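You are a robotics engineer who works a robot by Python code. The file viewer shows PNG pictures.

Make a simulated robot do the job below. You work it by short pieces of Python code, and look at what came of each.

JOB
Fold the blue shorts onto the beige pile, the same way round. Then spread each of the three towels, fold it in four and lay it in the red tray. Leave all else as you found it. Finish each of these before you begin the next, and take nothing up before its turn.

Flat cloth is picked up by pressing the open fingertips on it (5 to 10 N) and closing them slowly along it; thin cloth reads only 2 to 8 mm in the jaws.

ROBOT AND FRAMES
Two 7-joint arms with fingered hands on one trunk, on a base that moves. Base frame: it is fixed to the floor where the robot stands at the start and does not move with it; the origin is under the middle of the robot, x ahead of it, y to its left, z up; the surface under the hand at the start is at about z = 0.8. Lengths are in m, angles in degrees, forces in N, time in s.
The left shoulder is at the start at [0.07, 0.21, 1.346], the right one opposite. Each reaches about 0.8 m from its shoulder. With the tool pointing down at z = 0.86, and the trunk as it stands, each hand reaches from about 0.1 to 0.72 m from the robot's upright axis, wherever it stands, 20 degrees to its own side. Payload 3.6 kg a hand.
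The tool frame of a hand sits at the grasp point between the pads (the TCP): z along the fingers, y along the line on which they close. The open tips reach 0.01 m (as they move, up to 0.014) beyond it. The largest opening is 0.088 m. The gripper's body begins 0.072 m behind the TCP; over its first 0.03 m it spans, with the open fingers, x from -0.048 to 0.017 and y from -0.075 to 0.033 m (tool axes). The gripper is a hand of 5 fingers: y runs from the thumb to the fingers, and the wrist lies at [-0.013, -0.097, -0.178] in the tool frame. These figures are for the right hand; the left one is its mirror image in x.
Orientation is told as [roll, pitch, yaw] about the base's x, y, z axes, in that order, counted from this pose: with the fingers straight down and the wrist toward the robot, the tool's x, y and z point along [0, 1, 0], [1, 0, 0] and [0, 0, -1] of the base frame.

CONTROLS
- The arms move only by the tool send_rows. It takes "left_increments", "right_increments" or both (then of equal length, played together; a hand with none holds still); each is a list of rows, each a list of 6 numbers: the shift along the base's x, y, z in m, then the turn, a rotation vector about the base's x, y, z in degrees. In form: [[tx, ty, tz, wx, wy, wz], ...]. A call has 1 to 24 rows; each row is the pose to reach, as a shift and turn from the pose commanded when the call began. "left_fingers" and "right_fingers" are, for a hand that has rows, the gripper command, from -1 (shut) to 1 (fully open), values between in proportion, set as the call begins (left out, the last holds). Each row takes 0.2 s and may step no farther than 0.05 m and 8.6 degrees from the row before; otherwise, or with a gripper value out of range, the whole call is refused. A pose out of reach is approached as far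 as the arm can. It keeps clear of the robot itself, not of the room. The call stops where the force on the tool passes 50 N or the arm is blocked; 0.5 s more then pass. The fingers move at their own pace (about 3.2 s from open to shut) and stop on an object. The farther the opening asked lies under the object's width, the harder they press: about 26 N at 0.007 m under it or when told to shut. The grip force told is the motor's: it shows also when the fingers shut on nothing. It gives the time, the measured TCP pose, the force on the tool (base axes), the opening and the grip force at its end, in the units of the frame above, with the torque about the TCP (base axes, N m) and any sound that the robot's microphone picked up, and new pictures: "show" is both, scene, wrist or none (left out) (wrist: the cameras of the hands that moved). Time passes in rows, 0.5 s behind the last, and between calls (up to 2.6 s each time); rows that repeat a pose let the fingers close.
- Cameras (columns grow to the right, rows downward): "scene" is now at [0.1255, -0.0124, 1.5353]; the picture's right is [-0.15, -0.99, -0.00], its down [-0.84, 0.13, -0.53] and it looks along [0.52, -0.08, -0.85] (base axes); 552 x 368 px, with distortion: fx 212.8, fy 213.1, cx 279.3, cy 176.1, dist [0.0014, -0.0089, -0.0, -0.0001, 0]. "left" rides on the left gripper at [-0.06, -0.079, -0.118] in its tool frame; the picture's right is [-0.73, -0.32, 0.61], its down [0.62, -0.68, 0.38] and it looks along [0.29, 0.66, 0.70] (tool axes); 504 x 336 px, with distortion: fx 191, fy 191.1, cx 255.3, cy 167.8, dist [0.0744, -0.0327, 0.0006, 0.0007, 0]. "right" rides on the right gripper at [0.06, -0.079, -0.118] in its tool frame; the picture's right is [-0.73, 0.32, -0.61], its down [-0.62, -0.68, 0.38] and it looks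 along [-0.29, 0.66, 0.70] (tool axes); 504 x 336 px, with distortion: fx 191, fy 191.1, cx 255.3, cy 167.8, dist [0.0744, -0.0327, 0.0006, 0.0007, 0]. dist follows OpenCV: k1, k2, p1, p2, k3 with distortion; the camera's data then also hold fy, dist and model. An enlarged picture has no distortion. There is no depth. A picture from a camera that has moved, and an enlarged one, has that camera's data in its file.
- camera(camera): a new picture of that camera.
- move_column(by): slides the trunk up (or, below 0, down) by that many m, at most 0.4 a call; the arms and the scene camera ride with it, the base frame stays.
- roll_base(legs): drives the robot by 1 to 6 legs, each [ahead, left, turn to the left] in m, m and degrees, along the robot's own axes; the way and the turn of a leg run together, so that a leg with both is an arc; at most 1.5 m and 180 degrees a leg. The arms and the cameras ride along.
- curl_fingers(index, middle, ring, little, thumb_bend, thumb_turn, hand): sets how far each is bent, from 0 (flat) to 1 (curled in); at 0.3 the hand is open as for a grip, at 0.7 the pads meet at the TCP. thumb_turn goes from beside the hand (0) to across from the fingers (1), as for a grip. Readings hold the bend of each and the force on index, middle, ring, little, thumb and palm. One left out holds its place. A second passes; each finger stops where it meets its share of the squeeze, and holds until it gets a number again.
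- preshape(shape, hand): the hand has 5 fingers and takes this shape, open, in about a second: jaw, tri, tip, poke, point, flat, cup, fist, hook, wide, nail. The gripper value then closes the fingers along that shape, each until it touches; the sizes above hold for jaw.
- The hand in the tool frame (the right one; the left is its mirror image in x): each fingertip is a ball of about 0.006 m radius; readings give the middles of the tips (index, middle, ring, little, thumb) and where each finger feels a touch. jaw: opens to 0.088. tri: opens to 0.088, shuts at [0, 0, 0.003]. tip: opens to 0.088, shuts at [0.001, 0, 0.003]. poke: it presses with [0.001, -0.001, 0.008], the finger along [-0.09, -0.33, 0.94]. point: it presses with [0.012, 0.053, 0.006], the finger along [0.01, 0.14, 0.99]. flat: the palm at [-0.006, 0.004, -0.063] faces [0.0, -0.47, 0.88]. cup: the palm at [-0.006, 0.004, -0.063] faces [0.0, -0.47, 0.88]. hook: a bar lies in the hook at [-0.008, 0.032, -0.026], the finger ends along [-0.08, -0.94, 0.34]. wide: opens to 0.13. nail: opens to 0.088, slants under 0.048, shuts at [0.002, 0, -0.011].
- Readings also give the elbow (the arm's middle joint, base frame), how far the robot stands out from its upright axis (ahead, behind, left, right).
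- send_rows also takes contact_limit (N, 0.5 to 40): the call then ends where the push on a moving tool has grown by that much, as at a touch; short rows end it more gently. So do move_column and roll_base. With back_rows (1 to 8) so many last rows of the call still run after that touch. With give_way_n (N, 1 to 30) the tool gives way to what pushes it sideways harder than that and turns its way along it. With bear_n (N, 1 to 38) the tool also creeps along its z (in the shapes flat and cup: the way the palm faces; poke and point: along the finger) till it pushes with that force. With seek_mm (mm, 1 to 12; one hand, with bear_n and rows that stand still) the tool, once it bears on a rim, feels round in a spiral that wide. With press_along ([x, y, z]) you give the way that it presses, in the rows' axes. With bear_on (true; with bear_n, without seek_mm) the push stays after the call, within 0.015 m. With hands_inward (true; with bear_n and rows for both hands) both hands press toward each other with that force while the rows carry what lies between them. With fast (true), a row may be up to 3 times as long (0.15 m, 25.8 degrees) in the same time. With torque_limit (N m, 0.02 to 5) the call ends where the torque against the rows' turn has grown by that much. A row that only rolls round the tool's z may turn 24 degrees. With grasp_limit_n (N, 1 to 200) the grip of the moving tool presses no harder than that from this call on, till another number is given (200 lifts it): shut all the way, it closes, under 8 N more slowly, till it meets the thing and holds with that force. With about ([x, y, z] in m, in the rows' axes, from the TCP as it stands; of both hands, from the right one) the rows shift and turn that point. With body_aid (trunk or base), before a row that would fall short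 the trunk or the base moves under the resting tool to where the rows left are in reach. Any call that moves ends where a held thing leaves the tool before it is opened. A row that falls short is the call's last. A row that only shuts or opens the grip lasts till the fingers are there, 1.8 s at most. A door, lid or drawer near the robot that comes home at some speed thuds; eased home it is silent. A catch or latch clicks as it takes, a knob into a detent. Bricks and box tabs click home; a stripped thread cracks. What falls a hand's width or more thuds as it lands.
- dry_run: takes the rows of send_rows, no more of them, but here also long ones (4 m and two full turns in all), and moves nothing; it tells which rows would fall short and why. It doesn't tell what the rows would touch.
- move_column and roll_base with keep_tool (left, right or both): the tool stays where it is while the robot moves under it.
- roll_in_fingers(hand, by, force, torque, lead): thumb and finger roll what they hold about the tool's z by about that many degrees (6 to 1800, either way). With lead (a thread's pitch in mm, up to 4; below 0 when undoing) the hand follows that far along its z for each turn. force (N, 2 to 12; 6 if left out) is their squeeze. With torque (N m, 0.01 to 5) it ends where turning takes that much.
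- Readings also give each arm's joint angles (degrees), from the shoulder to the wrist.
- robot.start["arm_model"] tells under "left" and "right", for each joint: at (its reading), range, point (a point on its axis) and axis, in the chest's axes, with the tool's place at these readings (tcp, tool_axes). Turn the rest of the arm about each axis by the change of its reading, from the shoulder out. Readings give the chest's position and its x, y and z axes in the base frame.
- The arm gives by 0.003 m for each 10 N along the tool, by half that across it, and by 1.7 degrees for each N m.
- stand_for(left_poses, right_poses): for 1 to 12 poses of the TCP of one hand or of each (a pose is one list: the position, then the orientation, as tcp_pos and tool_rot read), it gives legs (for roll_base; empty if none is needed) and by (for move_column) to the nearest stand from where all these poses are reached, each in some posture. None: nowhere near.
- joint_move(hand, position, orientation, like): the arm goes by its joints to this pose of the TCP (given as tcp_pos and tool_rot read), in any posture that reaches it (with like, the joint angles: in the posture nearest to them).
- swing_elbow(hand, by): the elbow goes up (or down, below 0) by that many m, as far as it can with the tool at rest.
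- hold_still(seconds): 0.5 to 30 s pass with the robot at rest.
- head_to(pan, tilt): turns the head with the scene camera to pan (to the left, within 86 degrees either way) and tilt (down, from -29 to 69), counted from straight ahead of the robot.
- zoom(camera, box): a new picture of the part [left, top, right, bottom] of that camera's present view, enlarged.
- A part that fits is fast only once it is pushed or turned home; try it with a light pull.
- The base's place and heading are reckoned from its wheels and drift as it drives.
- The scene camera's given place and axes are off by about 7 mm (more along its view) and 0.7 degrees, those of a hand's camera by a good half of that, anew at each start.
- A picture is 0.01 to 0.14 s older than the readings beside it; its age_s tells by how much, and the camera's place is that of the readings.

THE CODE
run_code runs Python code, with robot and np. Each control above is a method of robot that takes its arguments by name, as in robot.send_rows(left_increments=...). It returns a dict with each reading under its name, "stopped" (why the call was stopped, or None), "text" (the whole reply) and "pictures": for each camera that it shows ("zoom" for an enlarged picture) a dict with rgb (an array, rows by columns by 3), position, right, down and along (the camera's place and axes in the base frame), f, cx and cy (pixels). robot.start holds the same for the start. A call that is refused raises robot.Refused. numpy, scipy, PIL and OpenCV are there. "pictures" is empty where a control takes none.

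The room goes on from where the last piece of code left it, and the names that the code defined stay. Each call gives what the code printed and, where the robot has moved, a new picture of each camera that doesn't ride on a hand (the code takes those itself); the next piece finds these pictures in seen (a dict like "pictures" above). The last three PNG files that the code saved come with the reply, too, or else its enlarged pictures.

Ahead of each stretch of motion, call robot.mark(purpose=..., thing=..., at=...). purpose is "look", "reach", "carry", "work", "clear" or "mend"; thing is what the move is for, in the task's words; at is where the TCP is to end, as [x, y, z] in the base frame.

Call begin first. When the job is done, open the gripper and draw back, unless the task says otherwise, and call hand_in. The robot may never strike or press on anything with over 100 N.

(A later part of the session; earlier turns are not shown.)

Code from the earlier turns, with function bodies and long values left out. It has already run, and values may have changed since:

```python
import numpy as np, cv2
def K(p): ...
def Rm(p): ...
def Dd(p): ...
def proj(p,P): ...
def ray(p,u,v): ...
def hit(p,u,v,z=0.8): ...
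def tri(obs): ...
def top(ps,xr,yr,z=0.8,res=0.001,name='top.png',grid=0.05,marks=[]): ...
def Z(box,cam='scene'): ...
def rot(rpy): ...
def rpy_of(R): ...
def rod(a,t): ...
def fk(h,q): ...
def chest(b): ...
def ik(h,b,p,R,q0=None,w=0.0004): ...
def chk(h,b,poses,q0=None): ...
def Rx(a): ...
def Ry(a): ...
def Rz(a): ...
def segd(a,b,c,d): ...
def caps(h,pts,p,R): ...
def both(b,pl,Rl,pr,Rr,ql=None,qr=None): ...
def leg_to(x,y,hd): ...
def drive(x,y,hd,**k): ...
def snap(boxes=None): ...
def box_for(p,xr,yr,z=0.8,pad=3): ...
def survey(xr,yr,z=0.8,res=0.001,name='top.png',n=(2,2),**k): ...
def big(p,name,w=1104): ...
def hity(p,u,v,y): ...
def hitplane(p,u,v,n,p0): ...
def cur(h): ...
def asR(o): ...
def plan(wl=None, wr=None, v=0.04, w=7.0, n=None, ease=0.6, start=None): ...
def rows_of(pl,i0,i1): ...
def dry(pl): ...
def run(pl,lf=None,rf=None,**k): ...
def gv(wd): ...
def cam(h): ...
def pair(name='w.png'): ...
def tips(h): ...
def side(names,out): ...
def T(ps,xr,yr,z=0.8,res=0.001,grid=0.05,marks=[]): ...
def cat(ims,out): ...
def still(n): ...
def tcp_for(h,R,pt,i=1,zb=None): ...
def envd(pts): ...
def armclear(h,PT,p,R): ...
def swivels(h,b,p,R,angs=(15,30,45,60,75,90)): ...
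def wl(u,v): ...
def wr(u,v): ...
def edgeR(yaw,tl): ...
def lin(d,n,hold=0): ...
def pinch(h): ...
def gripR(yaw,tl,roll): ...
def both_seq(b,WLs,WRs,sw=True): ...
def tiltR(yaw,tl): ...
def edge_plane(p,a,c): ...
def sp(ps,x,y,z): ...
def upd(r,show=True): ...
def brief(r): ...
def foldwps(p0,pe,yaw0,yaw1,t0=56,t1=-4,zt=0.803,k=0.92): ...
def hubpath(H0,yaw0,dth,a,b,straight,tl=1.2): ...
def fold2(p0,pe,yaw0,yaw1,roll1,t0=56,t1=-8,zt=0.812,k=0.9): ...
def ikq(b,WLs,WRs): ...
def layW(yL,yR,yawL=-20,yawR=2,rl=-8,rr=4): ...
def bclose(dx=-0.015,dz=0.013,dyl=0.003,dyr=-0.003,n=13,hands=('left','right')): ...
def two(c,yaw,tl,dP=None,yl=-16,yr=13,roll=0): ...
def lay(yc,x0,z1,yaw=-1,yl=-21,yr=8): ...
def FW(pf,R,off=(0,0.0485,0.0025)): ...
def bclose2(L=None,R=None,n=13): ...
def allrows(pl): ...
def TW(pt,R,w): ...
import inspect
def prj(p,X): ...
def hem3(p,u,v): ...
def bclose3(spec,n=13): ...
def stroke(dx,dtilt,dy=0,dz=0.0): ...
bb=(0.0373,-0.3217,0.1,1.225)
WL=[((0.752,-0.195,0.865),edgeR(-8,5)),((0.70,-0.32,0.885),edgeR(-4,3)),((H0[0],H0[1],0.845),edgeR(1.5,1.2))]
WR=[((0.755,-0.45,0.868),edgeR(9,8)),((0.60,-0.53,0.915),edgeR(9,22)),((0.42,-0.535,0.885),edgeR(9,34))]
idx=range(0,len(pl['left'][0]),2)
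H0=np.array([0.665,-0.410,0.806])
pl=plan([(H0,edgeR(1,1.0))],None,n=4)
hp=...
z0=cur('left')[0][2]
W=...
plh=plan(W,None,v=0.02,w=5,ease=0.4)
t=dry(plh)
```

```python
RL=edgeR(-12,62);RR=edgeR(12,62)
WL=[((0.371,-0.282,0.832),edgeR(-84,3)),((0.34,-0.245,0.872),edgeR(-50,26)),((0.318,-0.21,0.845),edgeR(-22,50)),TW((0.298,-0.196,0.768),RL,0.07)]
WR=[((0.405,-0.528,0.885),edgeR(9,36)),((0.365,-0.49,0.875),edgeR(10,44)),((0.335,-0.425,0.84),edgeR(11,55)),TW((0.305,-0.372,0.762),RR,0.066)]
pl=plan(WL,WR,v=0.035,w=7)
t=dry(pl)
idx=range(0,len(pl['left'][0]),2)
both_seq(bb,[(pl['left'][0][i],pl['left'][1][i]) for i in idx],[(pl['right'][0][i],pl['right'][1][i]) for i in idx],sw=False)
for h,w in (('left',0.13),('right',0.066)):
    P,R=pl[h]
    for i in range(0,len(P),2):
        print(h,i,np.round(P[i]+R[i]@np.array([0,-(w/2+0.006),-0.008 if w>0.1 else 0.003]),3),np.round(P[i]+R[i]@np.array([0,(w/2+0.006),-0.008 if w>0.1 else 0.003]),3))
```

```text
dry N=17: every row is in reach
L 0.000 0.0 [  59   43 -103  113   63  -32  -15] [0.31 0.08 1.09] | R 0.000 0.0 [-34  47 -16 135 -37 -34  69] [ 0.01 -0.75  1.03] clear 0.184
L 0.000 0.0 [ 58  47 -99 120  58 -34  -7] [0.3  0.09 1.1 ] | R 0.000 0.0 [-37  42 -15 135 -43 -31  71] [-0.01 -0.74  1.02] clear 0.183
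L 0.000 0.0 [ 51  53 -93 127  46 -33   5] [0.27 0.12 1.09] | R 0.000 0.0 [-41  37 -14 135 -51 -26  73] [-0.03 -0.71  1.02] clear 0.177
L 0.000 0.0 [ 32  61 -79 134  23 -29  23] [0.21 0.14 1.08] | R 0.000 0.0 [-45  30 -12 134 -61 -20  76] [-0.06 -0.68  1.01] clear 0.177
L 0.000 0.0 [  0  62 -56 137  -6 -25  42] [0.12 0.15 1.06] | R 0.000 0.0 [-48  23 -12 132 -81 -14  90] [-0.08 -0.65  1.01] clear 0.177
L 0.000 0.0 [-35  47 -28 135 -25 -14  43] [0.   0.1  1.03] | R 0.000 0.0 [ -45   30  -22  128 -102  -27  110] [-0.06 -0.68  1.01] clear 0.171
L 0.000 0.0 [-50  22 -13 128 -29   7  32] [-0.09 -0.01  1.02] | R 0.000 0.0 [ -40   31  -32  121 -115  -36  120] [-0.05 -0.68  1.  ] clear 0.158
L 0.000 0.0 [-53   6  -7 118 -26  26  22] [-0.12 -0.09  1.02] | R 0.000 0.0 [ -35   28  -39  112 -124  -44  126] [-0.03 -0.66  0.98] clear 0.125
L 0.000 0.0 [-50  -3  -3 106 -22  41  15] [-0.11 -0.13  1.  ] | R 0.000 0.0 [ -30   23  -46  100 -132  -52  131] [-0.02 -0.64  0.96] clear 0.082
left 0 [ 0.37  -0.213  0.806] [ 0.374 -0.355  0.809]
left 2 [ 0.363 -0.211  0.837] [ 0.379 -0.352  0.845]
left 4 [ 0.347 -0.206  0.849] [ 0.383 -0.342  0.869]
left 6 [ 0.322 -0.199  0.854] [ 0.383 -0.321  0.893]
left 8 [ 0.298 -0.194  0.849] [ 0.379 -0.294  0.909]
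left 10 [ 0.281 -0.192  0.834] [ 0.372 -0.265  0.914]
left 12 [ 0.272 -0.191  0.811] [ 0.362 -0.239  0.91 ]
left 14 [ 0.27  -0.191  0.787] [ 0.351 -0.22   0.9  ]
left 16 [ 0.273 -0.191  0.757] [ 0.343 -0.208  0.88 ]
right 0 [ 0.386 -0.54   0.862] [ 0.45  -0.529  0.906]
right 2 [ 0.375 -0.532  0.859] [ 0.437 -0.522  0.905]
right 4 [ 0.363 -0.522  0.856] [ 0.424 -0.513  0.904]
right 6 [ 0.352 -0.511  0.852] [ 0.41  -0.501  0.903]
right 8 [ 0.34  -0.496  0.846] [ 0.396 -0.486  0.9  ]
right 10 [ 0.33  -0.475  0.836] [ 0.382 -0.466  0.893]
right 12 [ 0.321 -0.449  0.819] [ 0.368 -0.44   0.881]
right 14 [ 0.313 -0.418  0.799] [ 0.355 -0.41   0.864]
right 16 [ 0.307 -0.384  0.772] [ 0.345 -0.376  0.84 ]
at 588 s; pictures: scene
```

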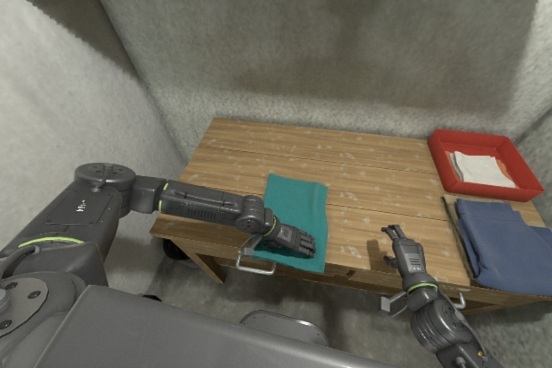

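```python
robot.mark(purpose="reach",thing="teal towel",at=[0.318,-0.285,0.80])
r=run(pl,rf=gv(0.066))
if not r['stopped']:
    r=upd(robot.preshape(shape='tri',hand='left'))
print(tips('left'),tips('right'))
Lb,Rb=pair()
zs=Z([235,225,355,295]);big(zs,'c.png',1200)
ps,raw=survey((0.28,0.75),(-0.6,-0.05),z=0.805,res=0.0007)
```

```text
t=593.5 stop=None
 L p[0.314, -0.1996, 0.8024] r[-0.4, -62.1, -11.7] F[2.2, 0.6, -1.0] w0.1296 g0.1 ff[0.0, 0.0, 0.0, 0.0, 0.0, 0.0] el[-0.086, -0.056, 0.989] q[-44, 12, -17, 101, 11, 45, -12]
 R p[0.3203, -0.3694, 0.7972] r[-0.1, -62.0, 12.1] F[-1.3, 2.8, 2.0] w0.0668 g0.1 ff[0.0, 0.1, 0.1, 0.0, 0.0, 0.1] el[-0.0091, -0.628, 0.957] q[-27, 22, -48, 96, -132, -56, 133]
  more: {"left joints allow a turn about the tool's z of": [180.0, -40.0], "right joints allow a turn about the tool's z of": [60.0, -130.0]}
t=594.4 stop=None
 L p[0.314, -0.1995, 0.8024] r[-0.4, -62.1, -11.7] F[2.2, 0.8, -1.0] w0.0852 g0.1 ff[0.1, 0.0, 0.1, 0.1, 0.2, 0.1] el[-0.086, -0.056, 0.989] q[-44, 12, -17, 101, 11, 45, -12]
 R p[0.3202, -0.3694, 0.7972] r[-0.1, -62.0, 12.0] F[-1.4, 2.7, 1.8] w0.0668 g0.1 ff[0.0, 0.0, 0.0, 0.0, 0.0, 0.0] el[-0.0091, -0.628, 0.957] q[-27, 22, -48, 96, -132, -56, 133]
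[[ 0.3376 -0.2122  0.8462]
 [ 0.3397 -0.1974  0.8464]
 [ 0.2794 -0.1712  0.8167]
 [ 0.2781 -0.1603  0.8169]
 [ 0.291  -0.1958  0.7568]] [[ 0.3391 -0.3577  0.8299]
 [ 0.3423 -0.373   0.8299]
 [ 0.2818 -0.3985  0.8136]
 [ 0.2782 -0.4088  0.8159]
 [ 0.304  -0.3732  0.7606]]
at 594 s; pictures: scene, w.png, c.png, top.png
```

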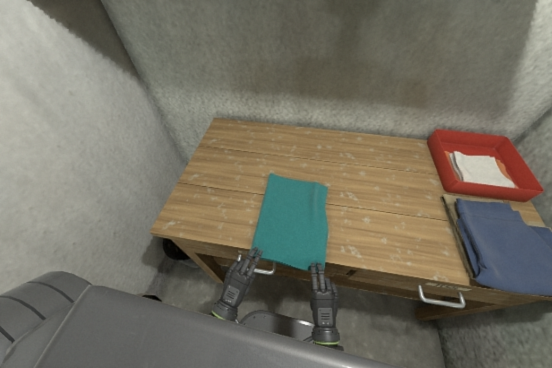

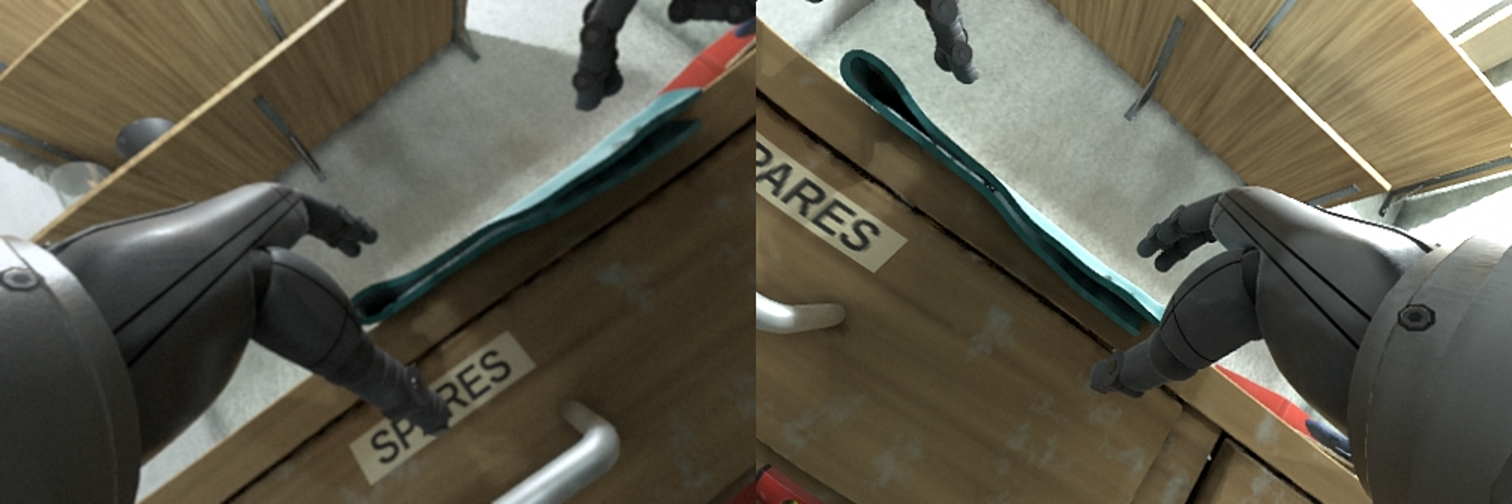

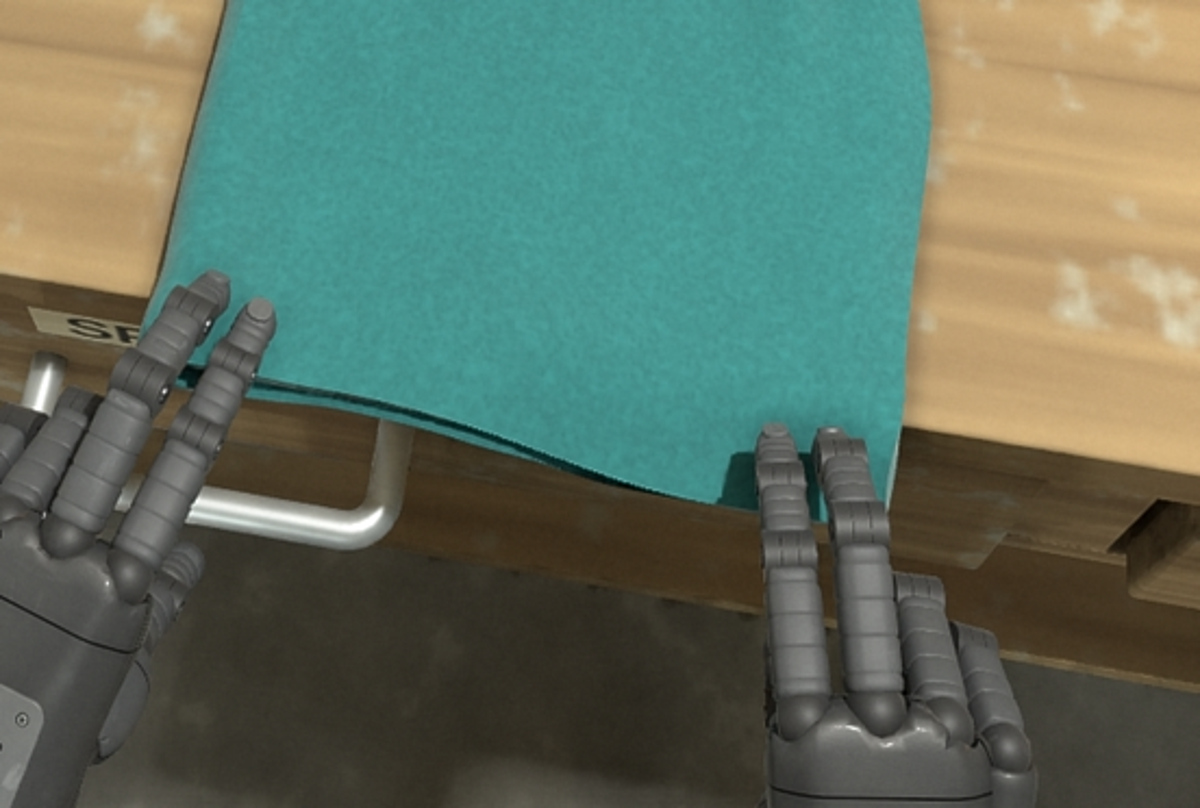

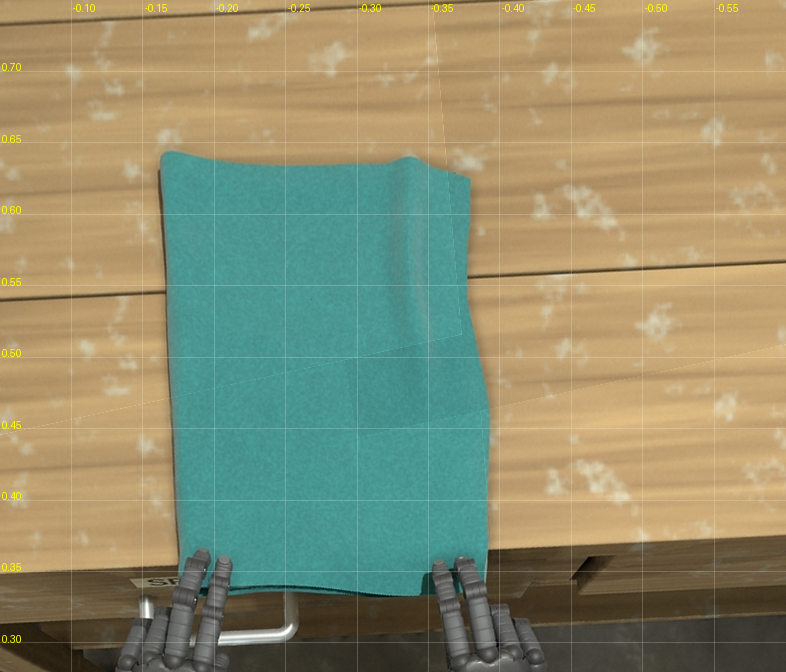

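```python
print('lower right',np.round(tri([(Lb,*wl(700,127)),(Rb,*wr(1138,333))]),4))
print('loop left',np.round(tri([(Lb,*wl(352,305)),(Rb,*wr(843,58))]),4))
for u,v in [(1138,333),(1090,300),(1040,260)]: print('lowR',np.round(hitplane(Rb,*wr(u,v),[1,0,0],[0.335,0,0]),4))
for u,v in [(1160,310),(1100,275)]: print('upR',np.round(hitplane(Rb,*wr(u,v),[1,0,0],[0.328,0,0]),4))
for u,v in [(700,90),(700,127)]: print('fromL',np.round(hitplane(Lb,*wl(u,v),[1,0,0],[0.33,0,0]),4))
for u,v in [(365,322),(400,310),(440,283),(355,292),(400,275)]: print('L',np.round(hitplane(Lb,*wl(u,v),[1,0,0],[0.327,0,0]),4))
```

```text
Traceback (most recent call last):
  File "code231", line 1, in <module>
    print('lower right',np.round(tri([(Lb,*wl(700,127)),(Rb,*wr(1138,333))]),4))
                                 ~~~^^^^^^^^^^^^^^^^^^^^^^^^^^^^^^^^^^^^^^^^
  File "code2", line 23, in tri
    for p,u,v in obs:
        ^^^^^
ValueError: too many values to unpack (expected 3)
at 594 s; pictures: none, as the robot has not moved
```

```python
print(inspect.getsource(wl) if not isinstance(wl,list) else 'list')
def WLp(u,v): return (Lb,u/1.5,v/1.5)
def WRp(u,v): return (Rb,(u-756)/1.5,v/1.5)
print('lower right',np.round(tri([WLp(700,127),WRp(1138,333)]),4))
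print('loop left',np.round(tri([WLp(352,305),WRp(843,58)]),4))
for u,v in [(1138,333),(1090,300),(1040,260)]: print('lowR',np.round(hitplane(*WRp(u,v),[1,0,0],[0.335,0,0]),4))
for u,v in [(1160,310),(1100,275)]: print('upR',np.round(hitplane(*WRp(u,v),[1,0,0],[0.328,0,0]),4))
for u,v in [(700,90),(700,127)]: print('fromL',np.round(hitplane(*WLp(u,v),[1,0,0],[0.33,0,0]),4))
for u,v in [(365,322),(400,310),(440,283),(355,292),(400,275)]: print('L',np.round(hitplane(*WLp(u,v),[1,0,0],[0.327,0,0]),4))
```

```text
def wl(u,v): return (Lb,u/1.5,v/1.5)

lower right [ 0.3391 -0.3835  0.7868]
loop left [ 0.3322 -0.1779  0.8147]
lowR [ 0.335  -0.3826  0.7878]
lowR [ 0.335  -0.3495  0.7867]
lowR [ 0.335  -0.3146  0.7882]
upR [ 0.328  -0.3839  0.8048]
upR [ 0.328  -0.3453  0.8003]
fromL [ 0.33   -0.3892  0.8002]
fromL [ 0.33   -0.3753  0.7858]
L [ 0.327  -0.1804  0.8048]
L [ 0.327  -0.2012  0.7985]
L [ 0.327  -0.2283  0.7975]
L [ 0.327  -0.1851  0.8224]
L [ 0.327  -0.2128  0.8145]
at 594 s; pictures: none, as the robot has not moved
```

```python
RL=edgeR(-12,63);RR=edgeR(12,64)
WL=[TW((0.32,-0.201,0.763),RL,0.074),TW((0.343,-0.205,0.768),RL,0.068)]
WR=[TW((0.328,-0.364,0.759),RR,0.066),TW((0.351,-0.360,0.760),RR,0.066)]
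pl=plan(WL,WR,n=6)
t=dry(pl)
if 'every row' in t:
    robot.mark(purpose="reach",thing="teal towel",at=[0.362,-0.283,0.80])
    r=run(pl,lf=gv(0.068))
    print(tips('left'),tips('right'))
    za=Z([190,150,360,290],'left');zb=Z([150,150,330,290],'right')
    big(za,'a.png',1008);big(zb,'b.png',1008)
    Lb,Rb=pair()
```

```text
dry N=6: every row is in reach
t=596.2 stop=None
 L p[0.358, -0.2084, 0.8058] r[0.4, -63.0, -12.5] F[1.6, 0.6, -1.1] w0.0692 g0.0 ff[0.1, 0.0, 0.1, 0.0, 0.0, 0.0] el[-0.06, -0.065, 0.968] q[-38, 10, -17, 100, 11, 40, -13]
 R p[0.3651, -0.357, 0.7962] r[0.0, -63.7, 12.0] F[-1.2, 3.0, 1.6] w0.0668 g0.0 ff[0.0, 0.0, 0.1, 0.0, 0.1, 0.0] el[0.018, -0.609, 0.941] q[-21, 19, -47, 92, -132, -53, 134]
  more: {"left joints allow a turn about the tool's z of": [180.0, -40.0], "right joints allow a turn about the tool's z of": [80.0, -130.0]}
[[ 0.3774 -0.2204  0.8394]
 [ 0.3797 -0.2054  0.8401]
 [ 0.3199 -0.1789  0.8207]
 [ 0.3176 -0.1679  0.8224]
 [ 0.3438 -0.2054  0.769 ]] [[ 0.383  -0.3455  0.8295]
 [ 0.3863 -0.3608  0.8295]
 [ 0.3263 -0.3863  0.8113]
 [ 0.3227 -0.3966  0.8134]
 [ 0.35   -0.3605  0.7591]]
at 596 s; pictures: scene, a.png, b.png, w.png
```

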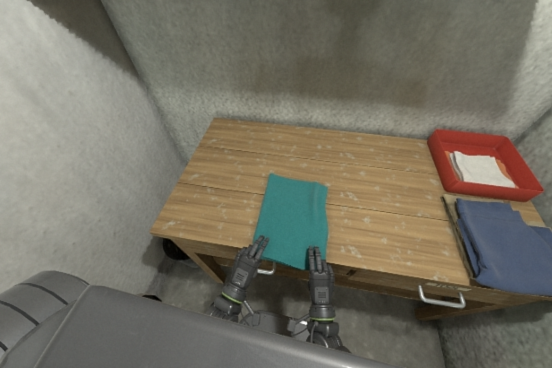

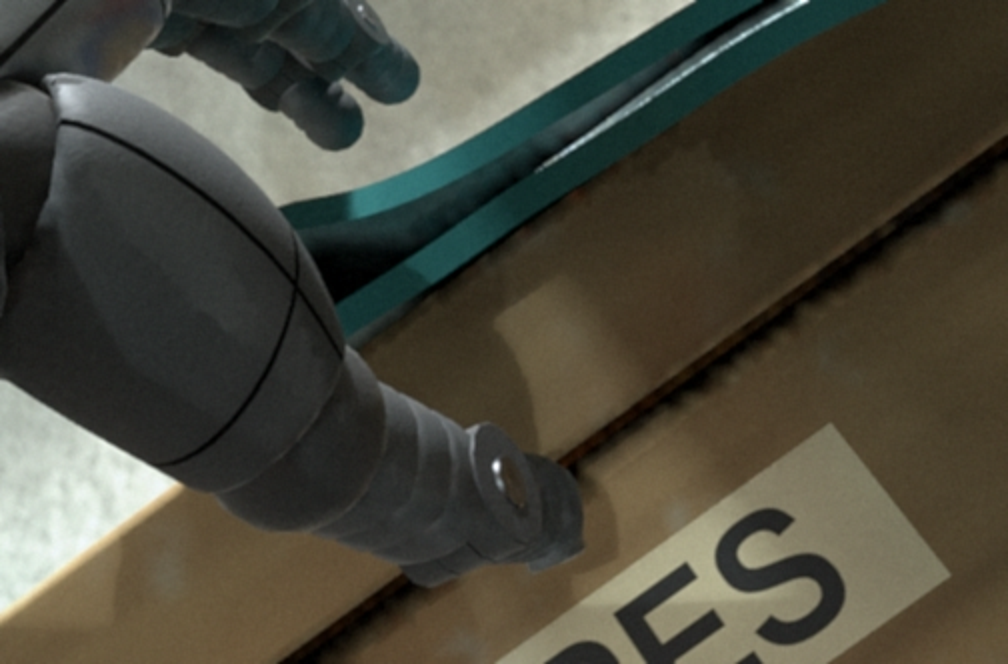

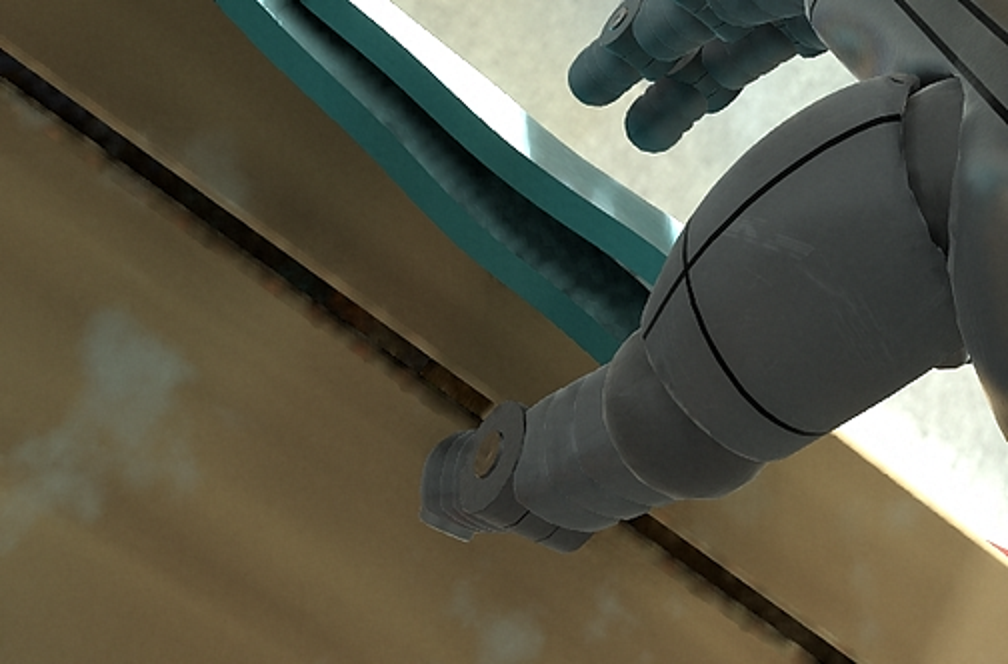

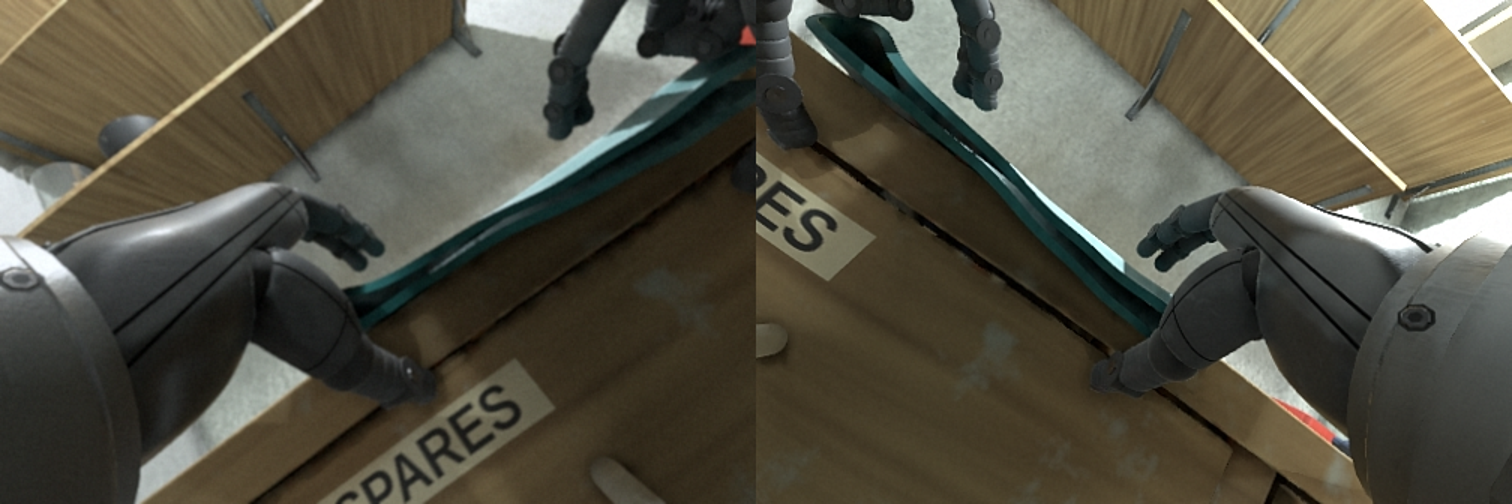

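```python
kw=bclose3({'left':([0.344,0.3435,0.343],[0.78,0.795,0.804],-0.205),'right':([0.351,0.351,0.349,0.348],[0.768,0.782,0.795,0.805],-0.360)},n=14)
robot.mark(purpose="reach",thing="teal towel",at=[0.345,-0.283,0.81])
r=upd(robot.send_rows(**kw))
Lb,Rb=pair()
ps,raw=survey((0.28,0.75),(-0.6,-0.05),z=0.805,res=0.0007)
```

```text
t=599.6 stop=None
 L p[0.3435, -0.2055, 0.8115] r[0.4, -63.2, -12.4] F[3.7, 0.0, 3.1] w0.0000 g25.9 ff[0.0, 0.0, 0.1, 0.0, 0.1, 0.1] el[-0.071, -0.061, 0.977] q[-40, 11, -17, 101, 11, 41, -13]
 R p[0.3483, -0.36, 0.8115] r[-0.1, -63.7, 12.0] F[-0.5, 3.6, 1.3] w0.0000 g25.4 ff[0.1, 0.0, 0.0, 0.1, 0.0, 0.0] el[0.003, -0.619, 0.949] q[-24, 21, -48, 97, -132, -53, 131]
  more: {'left_mean force': [3.84, -0.01, 2.65], 'right_mean force': [-0.95, 3.43, 1.42], "left joints allow a turn about the tool's z of": [180.0, -40.0], "right joints allow a turn about the tool's z of": [80.0, -130.0]}
at 600 s; pictures: scene, w.png, top.png
```

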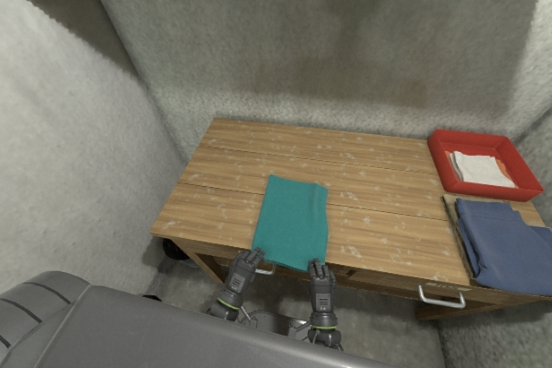

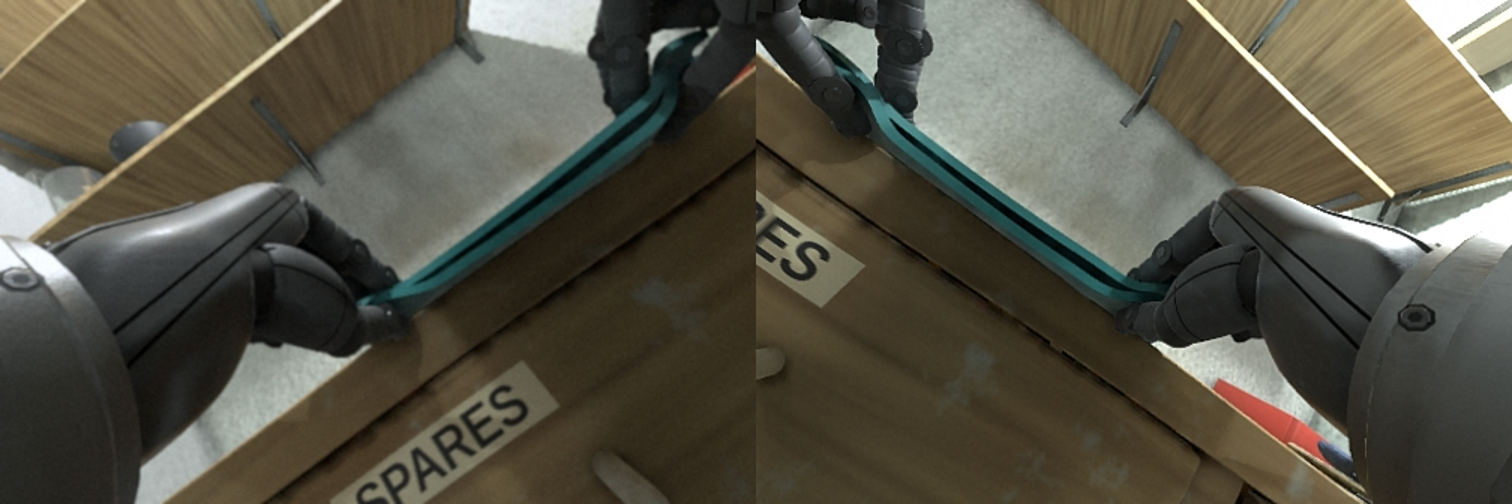

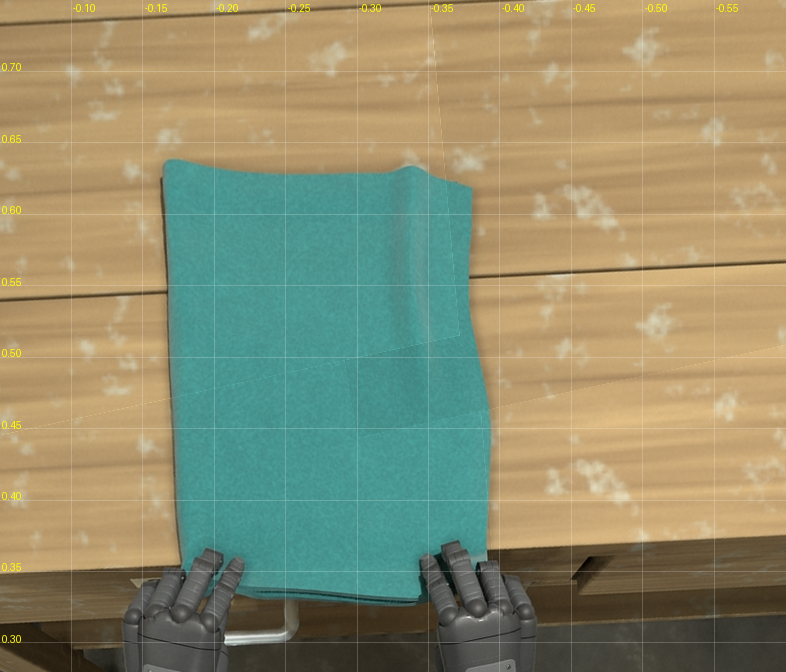

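```python
pL,_=cur('left');pR,_=cur('right')
WL=fold2(pL,(0.592,-0.195,0.842),-12,-12,-8,t0=58,t1=-8,zt=0.812,k=0.92)
WR=fold2(pR,(0.583,-0.350,0.840),12,12,8,t0=58,t1=-8,zt=0.812,k=0.92)
for a,b in zip(WL,WR): print(np.round(a[0],3),np.round(rpy_of(a[1])),np.round(b[0],3))
pl=plan(WL,WR,v=0.028,w=6)
t=dry(pl)
idx=range(0,len(pl['left'][0]),2)
both_seq(bb,[(pl['left'][0][i],pl['left'][1][i]) for i in idx],[(pl['right'][0][i],pl['right'][1][i]) for i in idx],sw=False)
```

```text
[ 0.373 -0.204  0.844] [ -3. -48. -10.] [ 0.376 -0.359  0.843]
[ 0.418 -0.202  0.887] [ -6. -33.  -9.] [ 0.419 -0.357  0.883]
[ 0.468 -0.2    0.927] [ -8. -18. -10.] [ 0.466 -0.355  0.921]
[ 0.517 -0.198  0.898] [ -8.  -3. -12.] [ 0.513 -0.353  0.894]
[ 0.562 -0.196  0.864] [ -8.   3. -13.] [ 0.555 -0.351  0.861]
[ 0.592 -0.195  0.842] [ -8.   6. -13.] [ 0.583 -0.35   0.84 ]
dry N=16: every row is in reach
L 0.000 0.0 [-41  11 -17 102  11  42 -12] [-0.07 -0.06  0.98] | R 0.000 0.0 [ -25   20  -48   97 -132  -53  131] [ 0.   -0.62  0.95] clear 0.052
L 0.000 0.0 [-43  11 -15 110  12  30 -13] [-0.08 -0.06  0.99] | R 0.000 0.0 [ -28   19  -44  105 -125  -43  123] [-0.01 -0.62  0.95] clear 0.052
L 0.000 0.0 [-44   8 -12 121  13   8 -14] [-0.08 -0.08  0.99] | R 0.000 0.0 [ -35   10  -31  116 -110  -21  103] [-0.05 -0.57  0.96] clear 0.053
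L 0.000 0.0 [-38   2  -8 133  11 -23 -11] [-0.06 -0.11  0.97] | R 0.000 0.0 [-17  23 -44 127 -51 -44  61] [ 0.04 -0.63  0.94] clear 0.056
L 0.000 0.0 [-20   0  -6 138   9 -59  -5] [ 0.03 -0.12  0.93] | R 0.000 0.0 [  0  22 -44 133 -18 -66  45] [ 0.13 -0.63  0.93] clear 0.062
L 0.000 0.0 [  0  11 -11 129  13 -79  11] [ 0.14 -0.06  0.92] | R 0.000 0.0 [ 13  18 -39 125   3 -79  38] [ 0.2  -0.61  0.94] clear 0.064
L 0.000 0.0 [ 15  23 -23 114  23 -79  22] [ 0.21 -0.01  0.95] | R 0.000 0.0 [ 26  20 -44 110  16 -79  41] [ 0.26 -0.62  0.97] clear 0.060
L 0.000 0.0 [ 21  20 -24 100  26 -77  18] [ 0.24 -0.02  0.96] | R 0.000 0.0 [ 30  16 -44  97  21 -75  37] [ 0.28 -0.6   0.98] clear 0.057
L 0.000 0.0 [ 25  18 -25  90  27 -75  15] [ 0.26 -0.03  0.97] | R 0.000 0.0 [ 33  14 -44  87  23 -73  33] [ 0.29 -0.59  0.98] clear 0.056
at 600 s; pictures: scene
```

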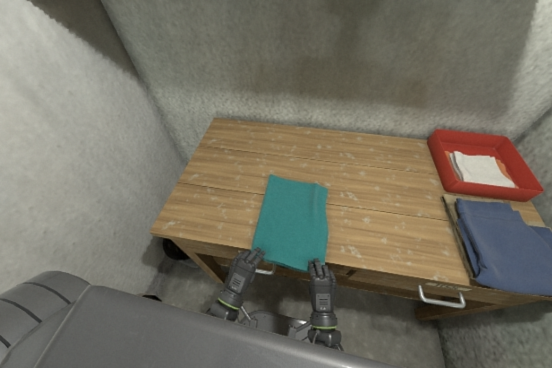

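```python
pl=plan(WL[:5],WR[:5],v=0.028,w=6)
t=dry(pl)
if 'every row' in t:
    robot.mark(purpose="work",thing="teal towel",at=[0.588,-0.272,0.84])
    r=run(pl)
    Lb,Rb=pair()
    ps,raw=survey((0.35,0.75),(-0.5,-0.05),z=0.81,res=0.0006)
```

```text
dry N=15: every row is in reach
t=603.2 stop=None
 L p[0.5635, -0.1965, 0.8638] r[-8.1, 3.4, -12.5] F[-0.7, -3.2, -0.8] w0.0000 g25.8 ff[0.1, 0.0, 0.0, 0.0, 0.1, 0.0] el[0.24, 0.003, 0.973] q[23, 24, -30, 102, 28, -75, 24]
 R p[0.5552, -0.3502, 0.8623] r[8.3, 3.0, 12.6] F[0.4, 3.9, -0.5] w0.0000 g26.3 ff[0.1, 0.1, 0.0, 0.0, 0.0, 0.1] el[0.26, -0.59, 0.965] q[26, 15, -39, 100, 18, -77, 33]
  more: {"left joints allow a turn about the tool's z of": [100.0, -20.0], "right joints allow a turn about the tool's z of": [10.0, -110.0]}
at 603 s; pictures: scene, w.png, top.png
```

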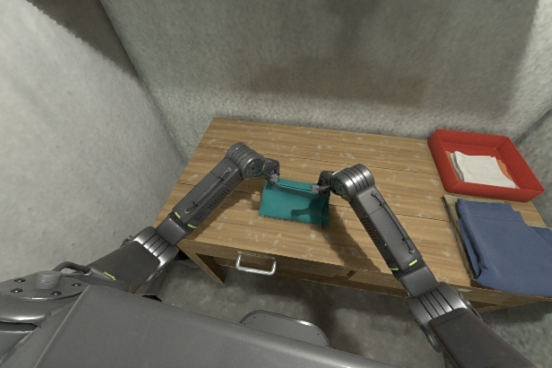

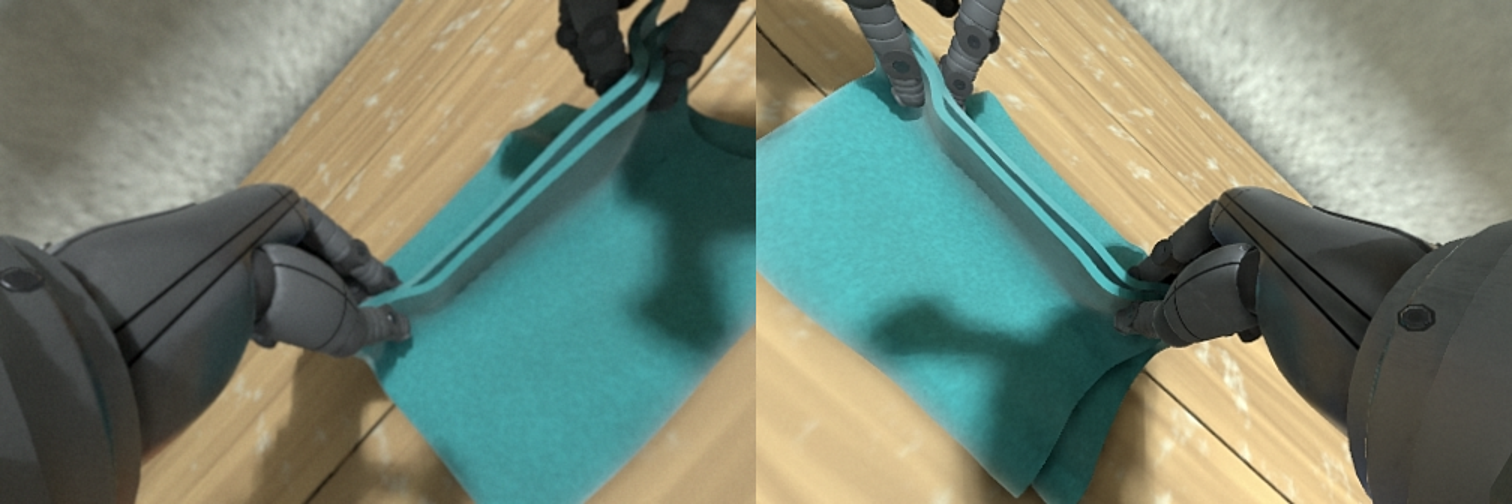

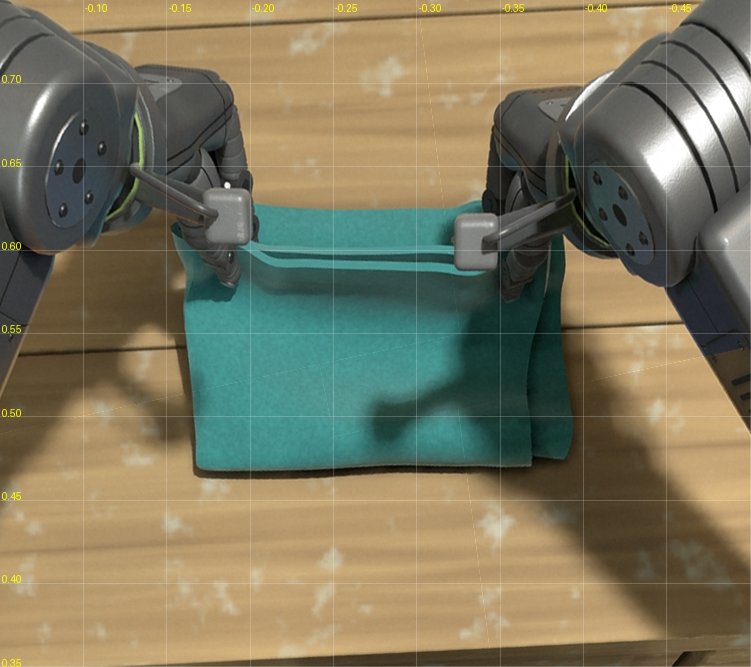

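```python
WLe=[((0.594,-0.196,0.843),Rx(-8)@edgeR(-12,-8))];WRe=[((0.585,-0.349,0.840),Rx(8)@edgeR(12,-8))]
pl=plan(WLe,WRe,n=4)
t=dry(pl)
if 'every row' in t:
    r=run(pl)
    Lb,Rb=pair()
    ps,raw=survey((0.35,0.75),(-0.5,-0.05),z=0.81,res=0.0006)
```

```text
dry N=4: every row is in reach
t=604.6 stop=None
 L p[0.5933, -0.1962, 0.8421] r[-8.0, 6.4, -12.9] F[-0.5, -2.5, -0.4] w0.0000 g25.7 ff[0.0, 0.0, 0.1, 0.1, 0.0, 0.0] el[0.2689, -0.004, 0.988] q[30, 23, -34, 90, 31, -71, 22]
 R p[0.5852, -0.349, 0.8394] r[7.7, 6.4, 12.7] F[-0.1, 2.9, -0.2] w0.0000 g25.9 ff[0.0, 0.0, 0.0, 0.0, 0.0, 0.0] el[0.289, -0.582, 0.983] q[33, 14, -42, 87, 22, -73, 32]
  more: {"left joints allow a turn about the tool's z of": [80.0, -20.0], "right joints allow a turn about the tool's z of": [20.0, -90.0]}
at 605 s; pictures: scene, w.png, top.png
```

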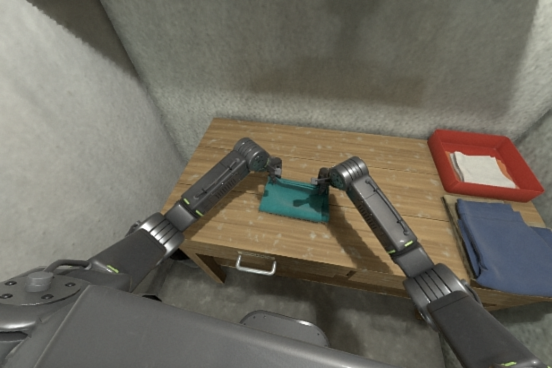

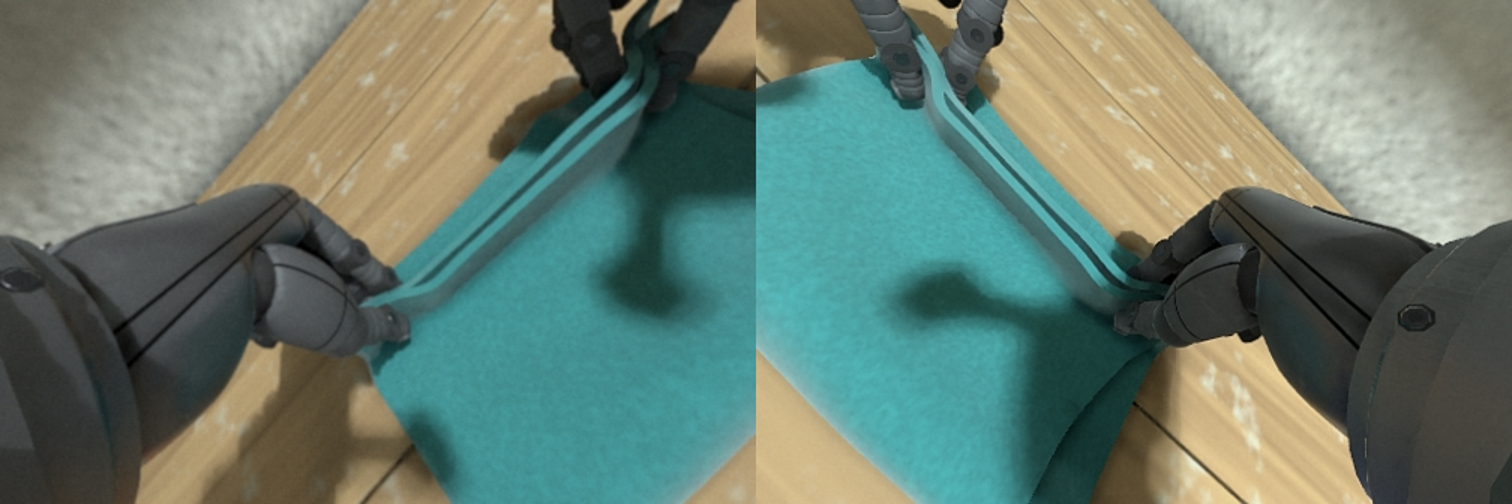

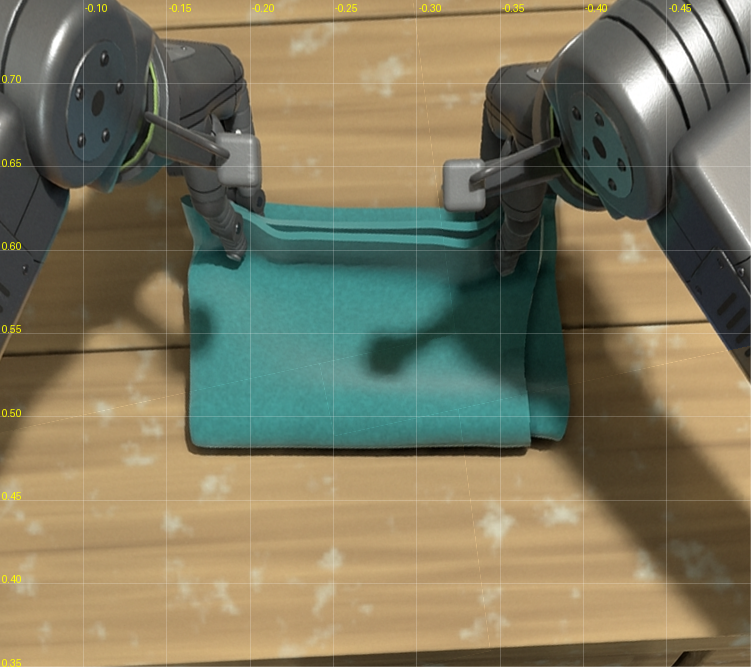

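```python
rl=stroke(0.036,9);rr=stroke(0.04,9)
t=robot.dry_run(left_increments=rl,right_increments=rr)['text'];print(t[:40])
if 'every row' in t:
    robot.mark(purpose="work",thing="teal towel",at=[0.627,-0.272,0.84])
    r=upd(robot.send_rows(left_increments=rl,right_increments=rr,left_fingers=gv(0.028),right_fingers=gv(0.028)))
    Lb,Rb=pair()
    ps,raw=survey((0.35,0.75),(-0.5,-0.05),z=0.815,res=0.0006)
```

```text
every row is in reach
left fingertips at
t=607.9 stop=None
 L p[0.6284, -0.1959, 0.8415] r[-5.7, -2.2, -13.0] F[-0.1, -0.1, -0.5] w0.0288 g0.1 ff[0.0, 0.1, 0.1, 0.1, 0.0, 0.0] el[0.272, -0.011, 0.987] q[30, 22, -35, 86, 27, -61, 20]
 R p[0.6247, -0.3499, 0.84] r[5.4, -2.2, 12.7] F[-0.5, 0.7, -0.1] w0.0268 g0.0 ff[0.0, 0.0, 0.0, 0.0, 0.1, 0.1] el[0.294, -0.577, 0.986] q[34, 12, -43, 82, 17, -63, 31]
  more: {"left joints allow a turn about the tool's z of": [90.0, -40.0], "right joints allow a turn about the tool's z of": [40.0, -90.0]}
at 608 s; pictures: scene, w.png, top.png
```

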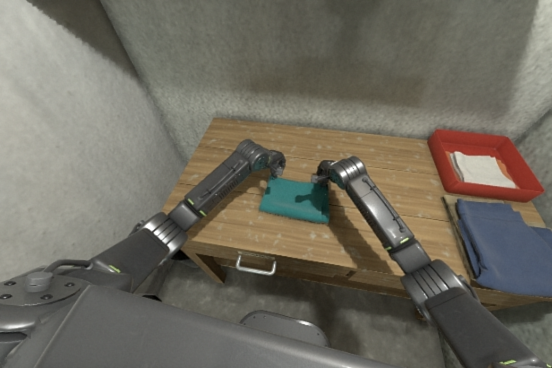

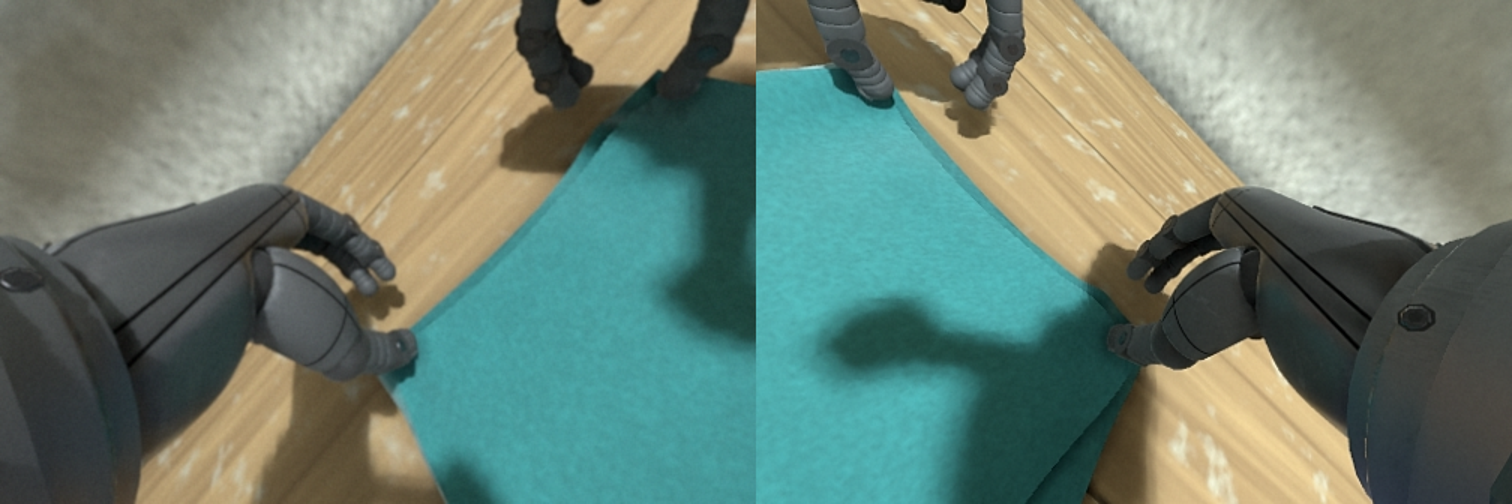

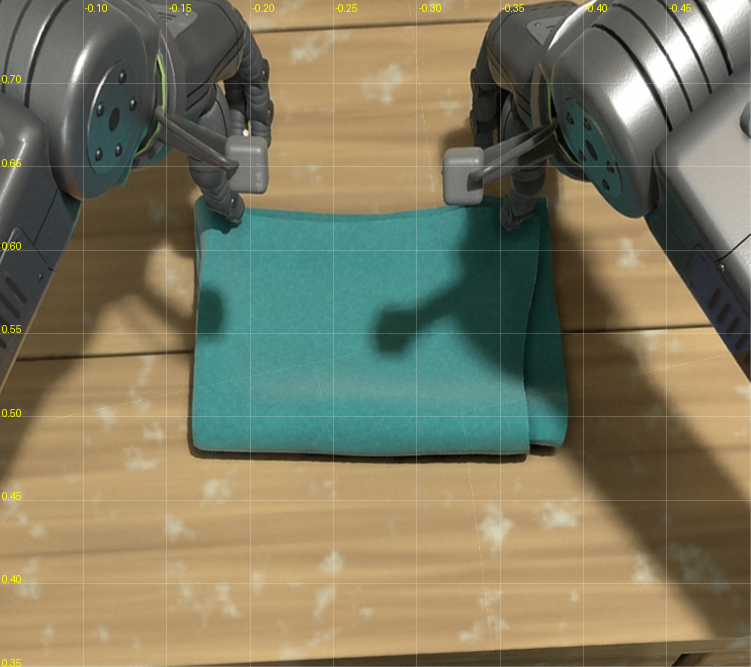

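```python
RLh=Rx(-6)@edgeR(-15,1.0);RRh=Rx(6)@edgeR(13,1.0)
hl=np.array([0.562,-0.214,0.829]);hr=np.array([0.561,-0.332,0.827])
WL=[((0.622,-0.199,0.858),Rx(-6)@edgeR(-14,1.0)),((0.575,-0.211,0.856),RLh),(hl,RLh)]
WR=[((0.618,-0.346,0.857),Rx(6)@edgeR(13,1.0)),((0.574,-0.335,0.855),RRh),(hr,RRh)]
pl=plan(WL,WR,v=0.018,w=5)
t=dry(pl)
idx=range(0,len(pl['left'][0]),3)
both_seq(bb,[(pl['left'][0][i],pl['left'][1][i]) for i in idx]+[WL[-1]],[(pl['right'][0][i],pl['right'][1][i]) for i in idx]+[WR[-1]],sw=False)
for P,R in (WL[-1],WR[-1]): print(np.round(P+R@np.array([0,-0.041,0.003]),3),np.round(P+R@np.array([0,0.041,0.003]),3))
```

```text
dry N=7: every row is in reach
L 0.000 0.0 [ 30  23 -34  86  27 -61  20] [ 0.27 -0.01  0.99] | R 0.000 0.0 [ 34  12 -43  82  17 -63  31] [ 0.3  -0.58  0.99] clear 0.053
L 0.000 0.0 [ 27  25 -34  95  27 -65  22] [ 0.26 -0.    0.98] | R 0.000 0.0 [ 32  13 -43  90  15 -68  34] [ 0.29 -0.58  0.98] clear 0.039
L 0.000 0.0 [ 21  26 -35 101  23 -64  25] [0.23 0.   0.97] | R 0.000 0.0 [ 26  14 -45  95  11 -69  37] [ 0.26 -0.59  0.96] clear 0.023
L 0.000 0.0 [ 20  26 -35 101  22 -63  25] [0.23 0.   0.97] | R 0.000 0.0 [ 25  14 -46  94  10 -67  38] [ 0.26 -0.59  0.96] clear 0.022
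[ 0.522 -0.204  0.824] [ 0.602 -0.225  0.828]
[ 0.521 -0.341  0.822] [ 0.601 -0.323  0.826]
at 608 s; pictures: scene
```

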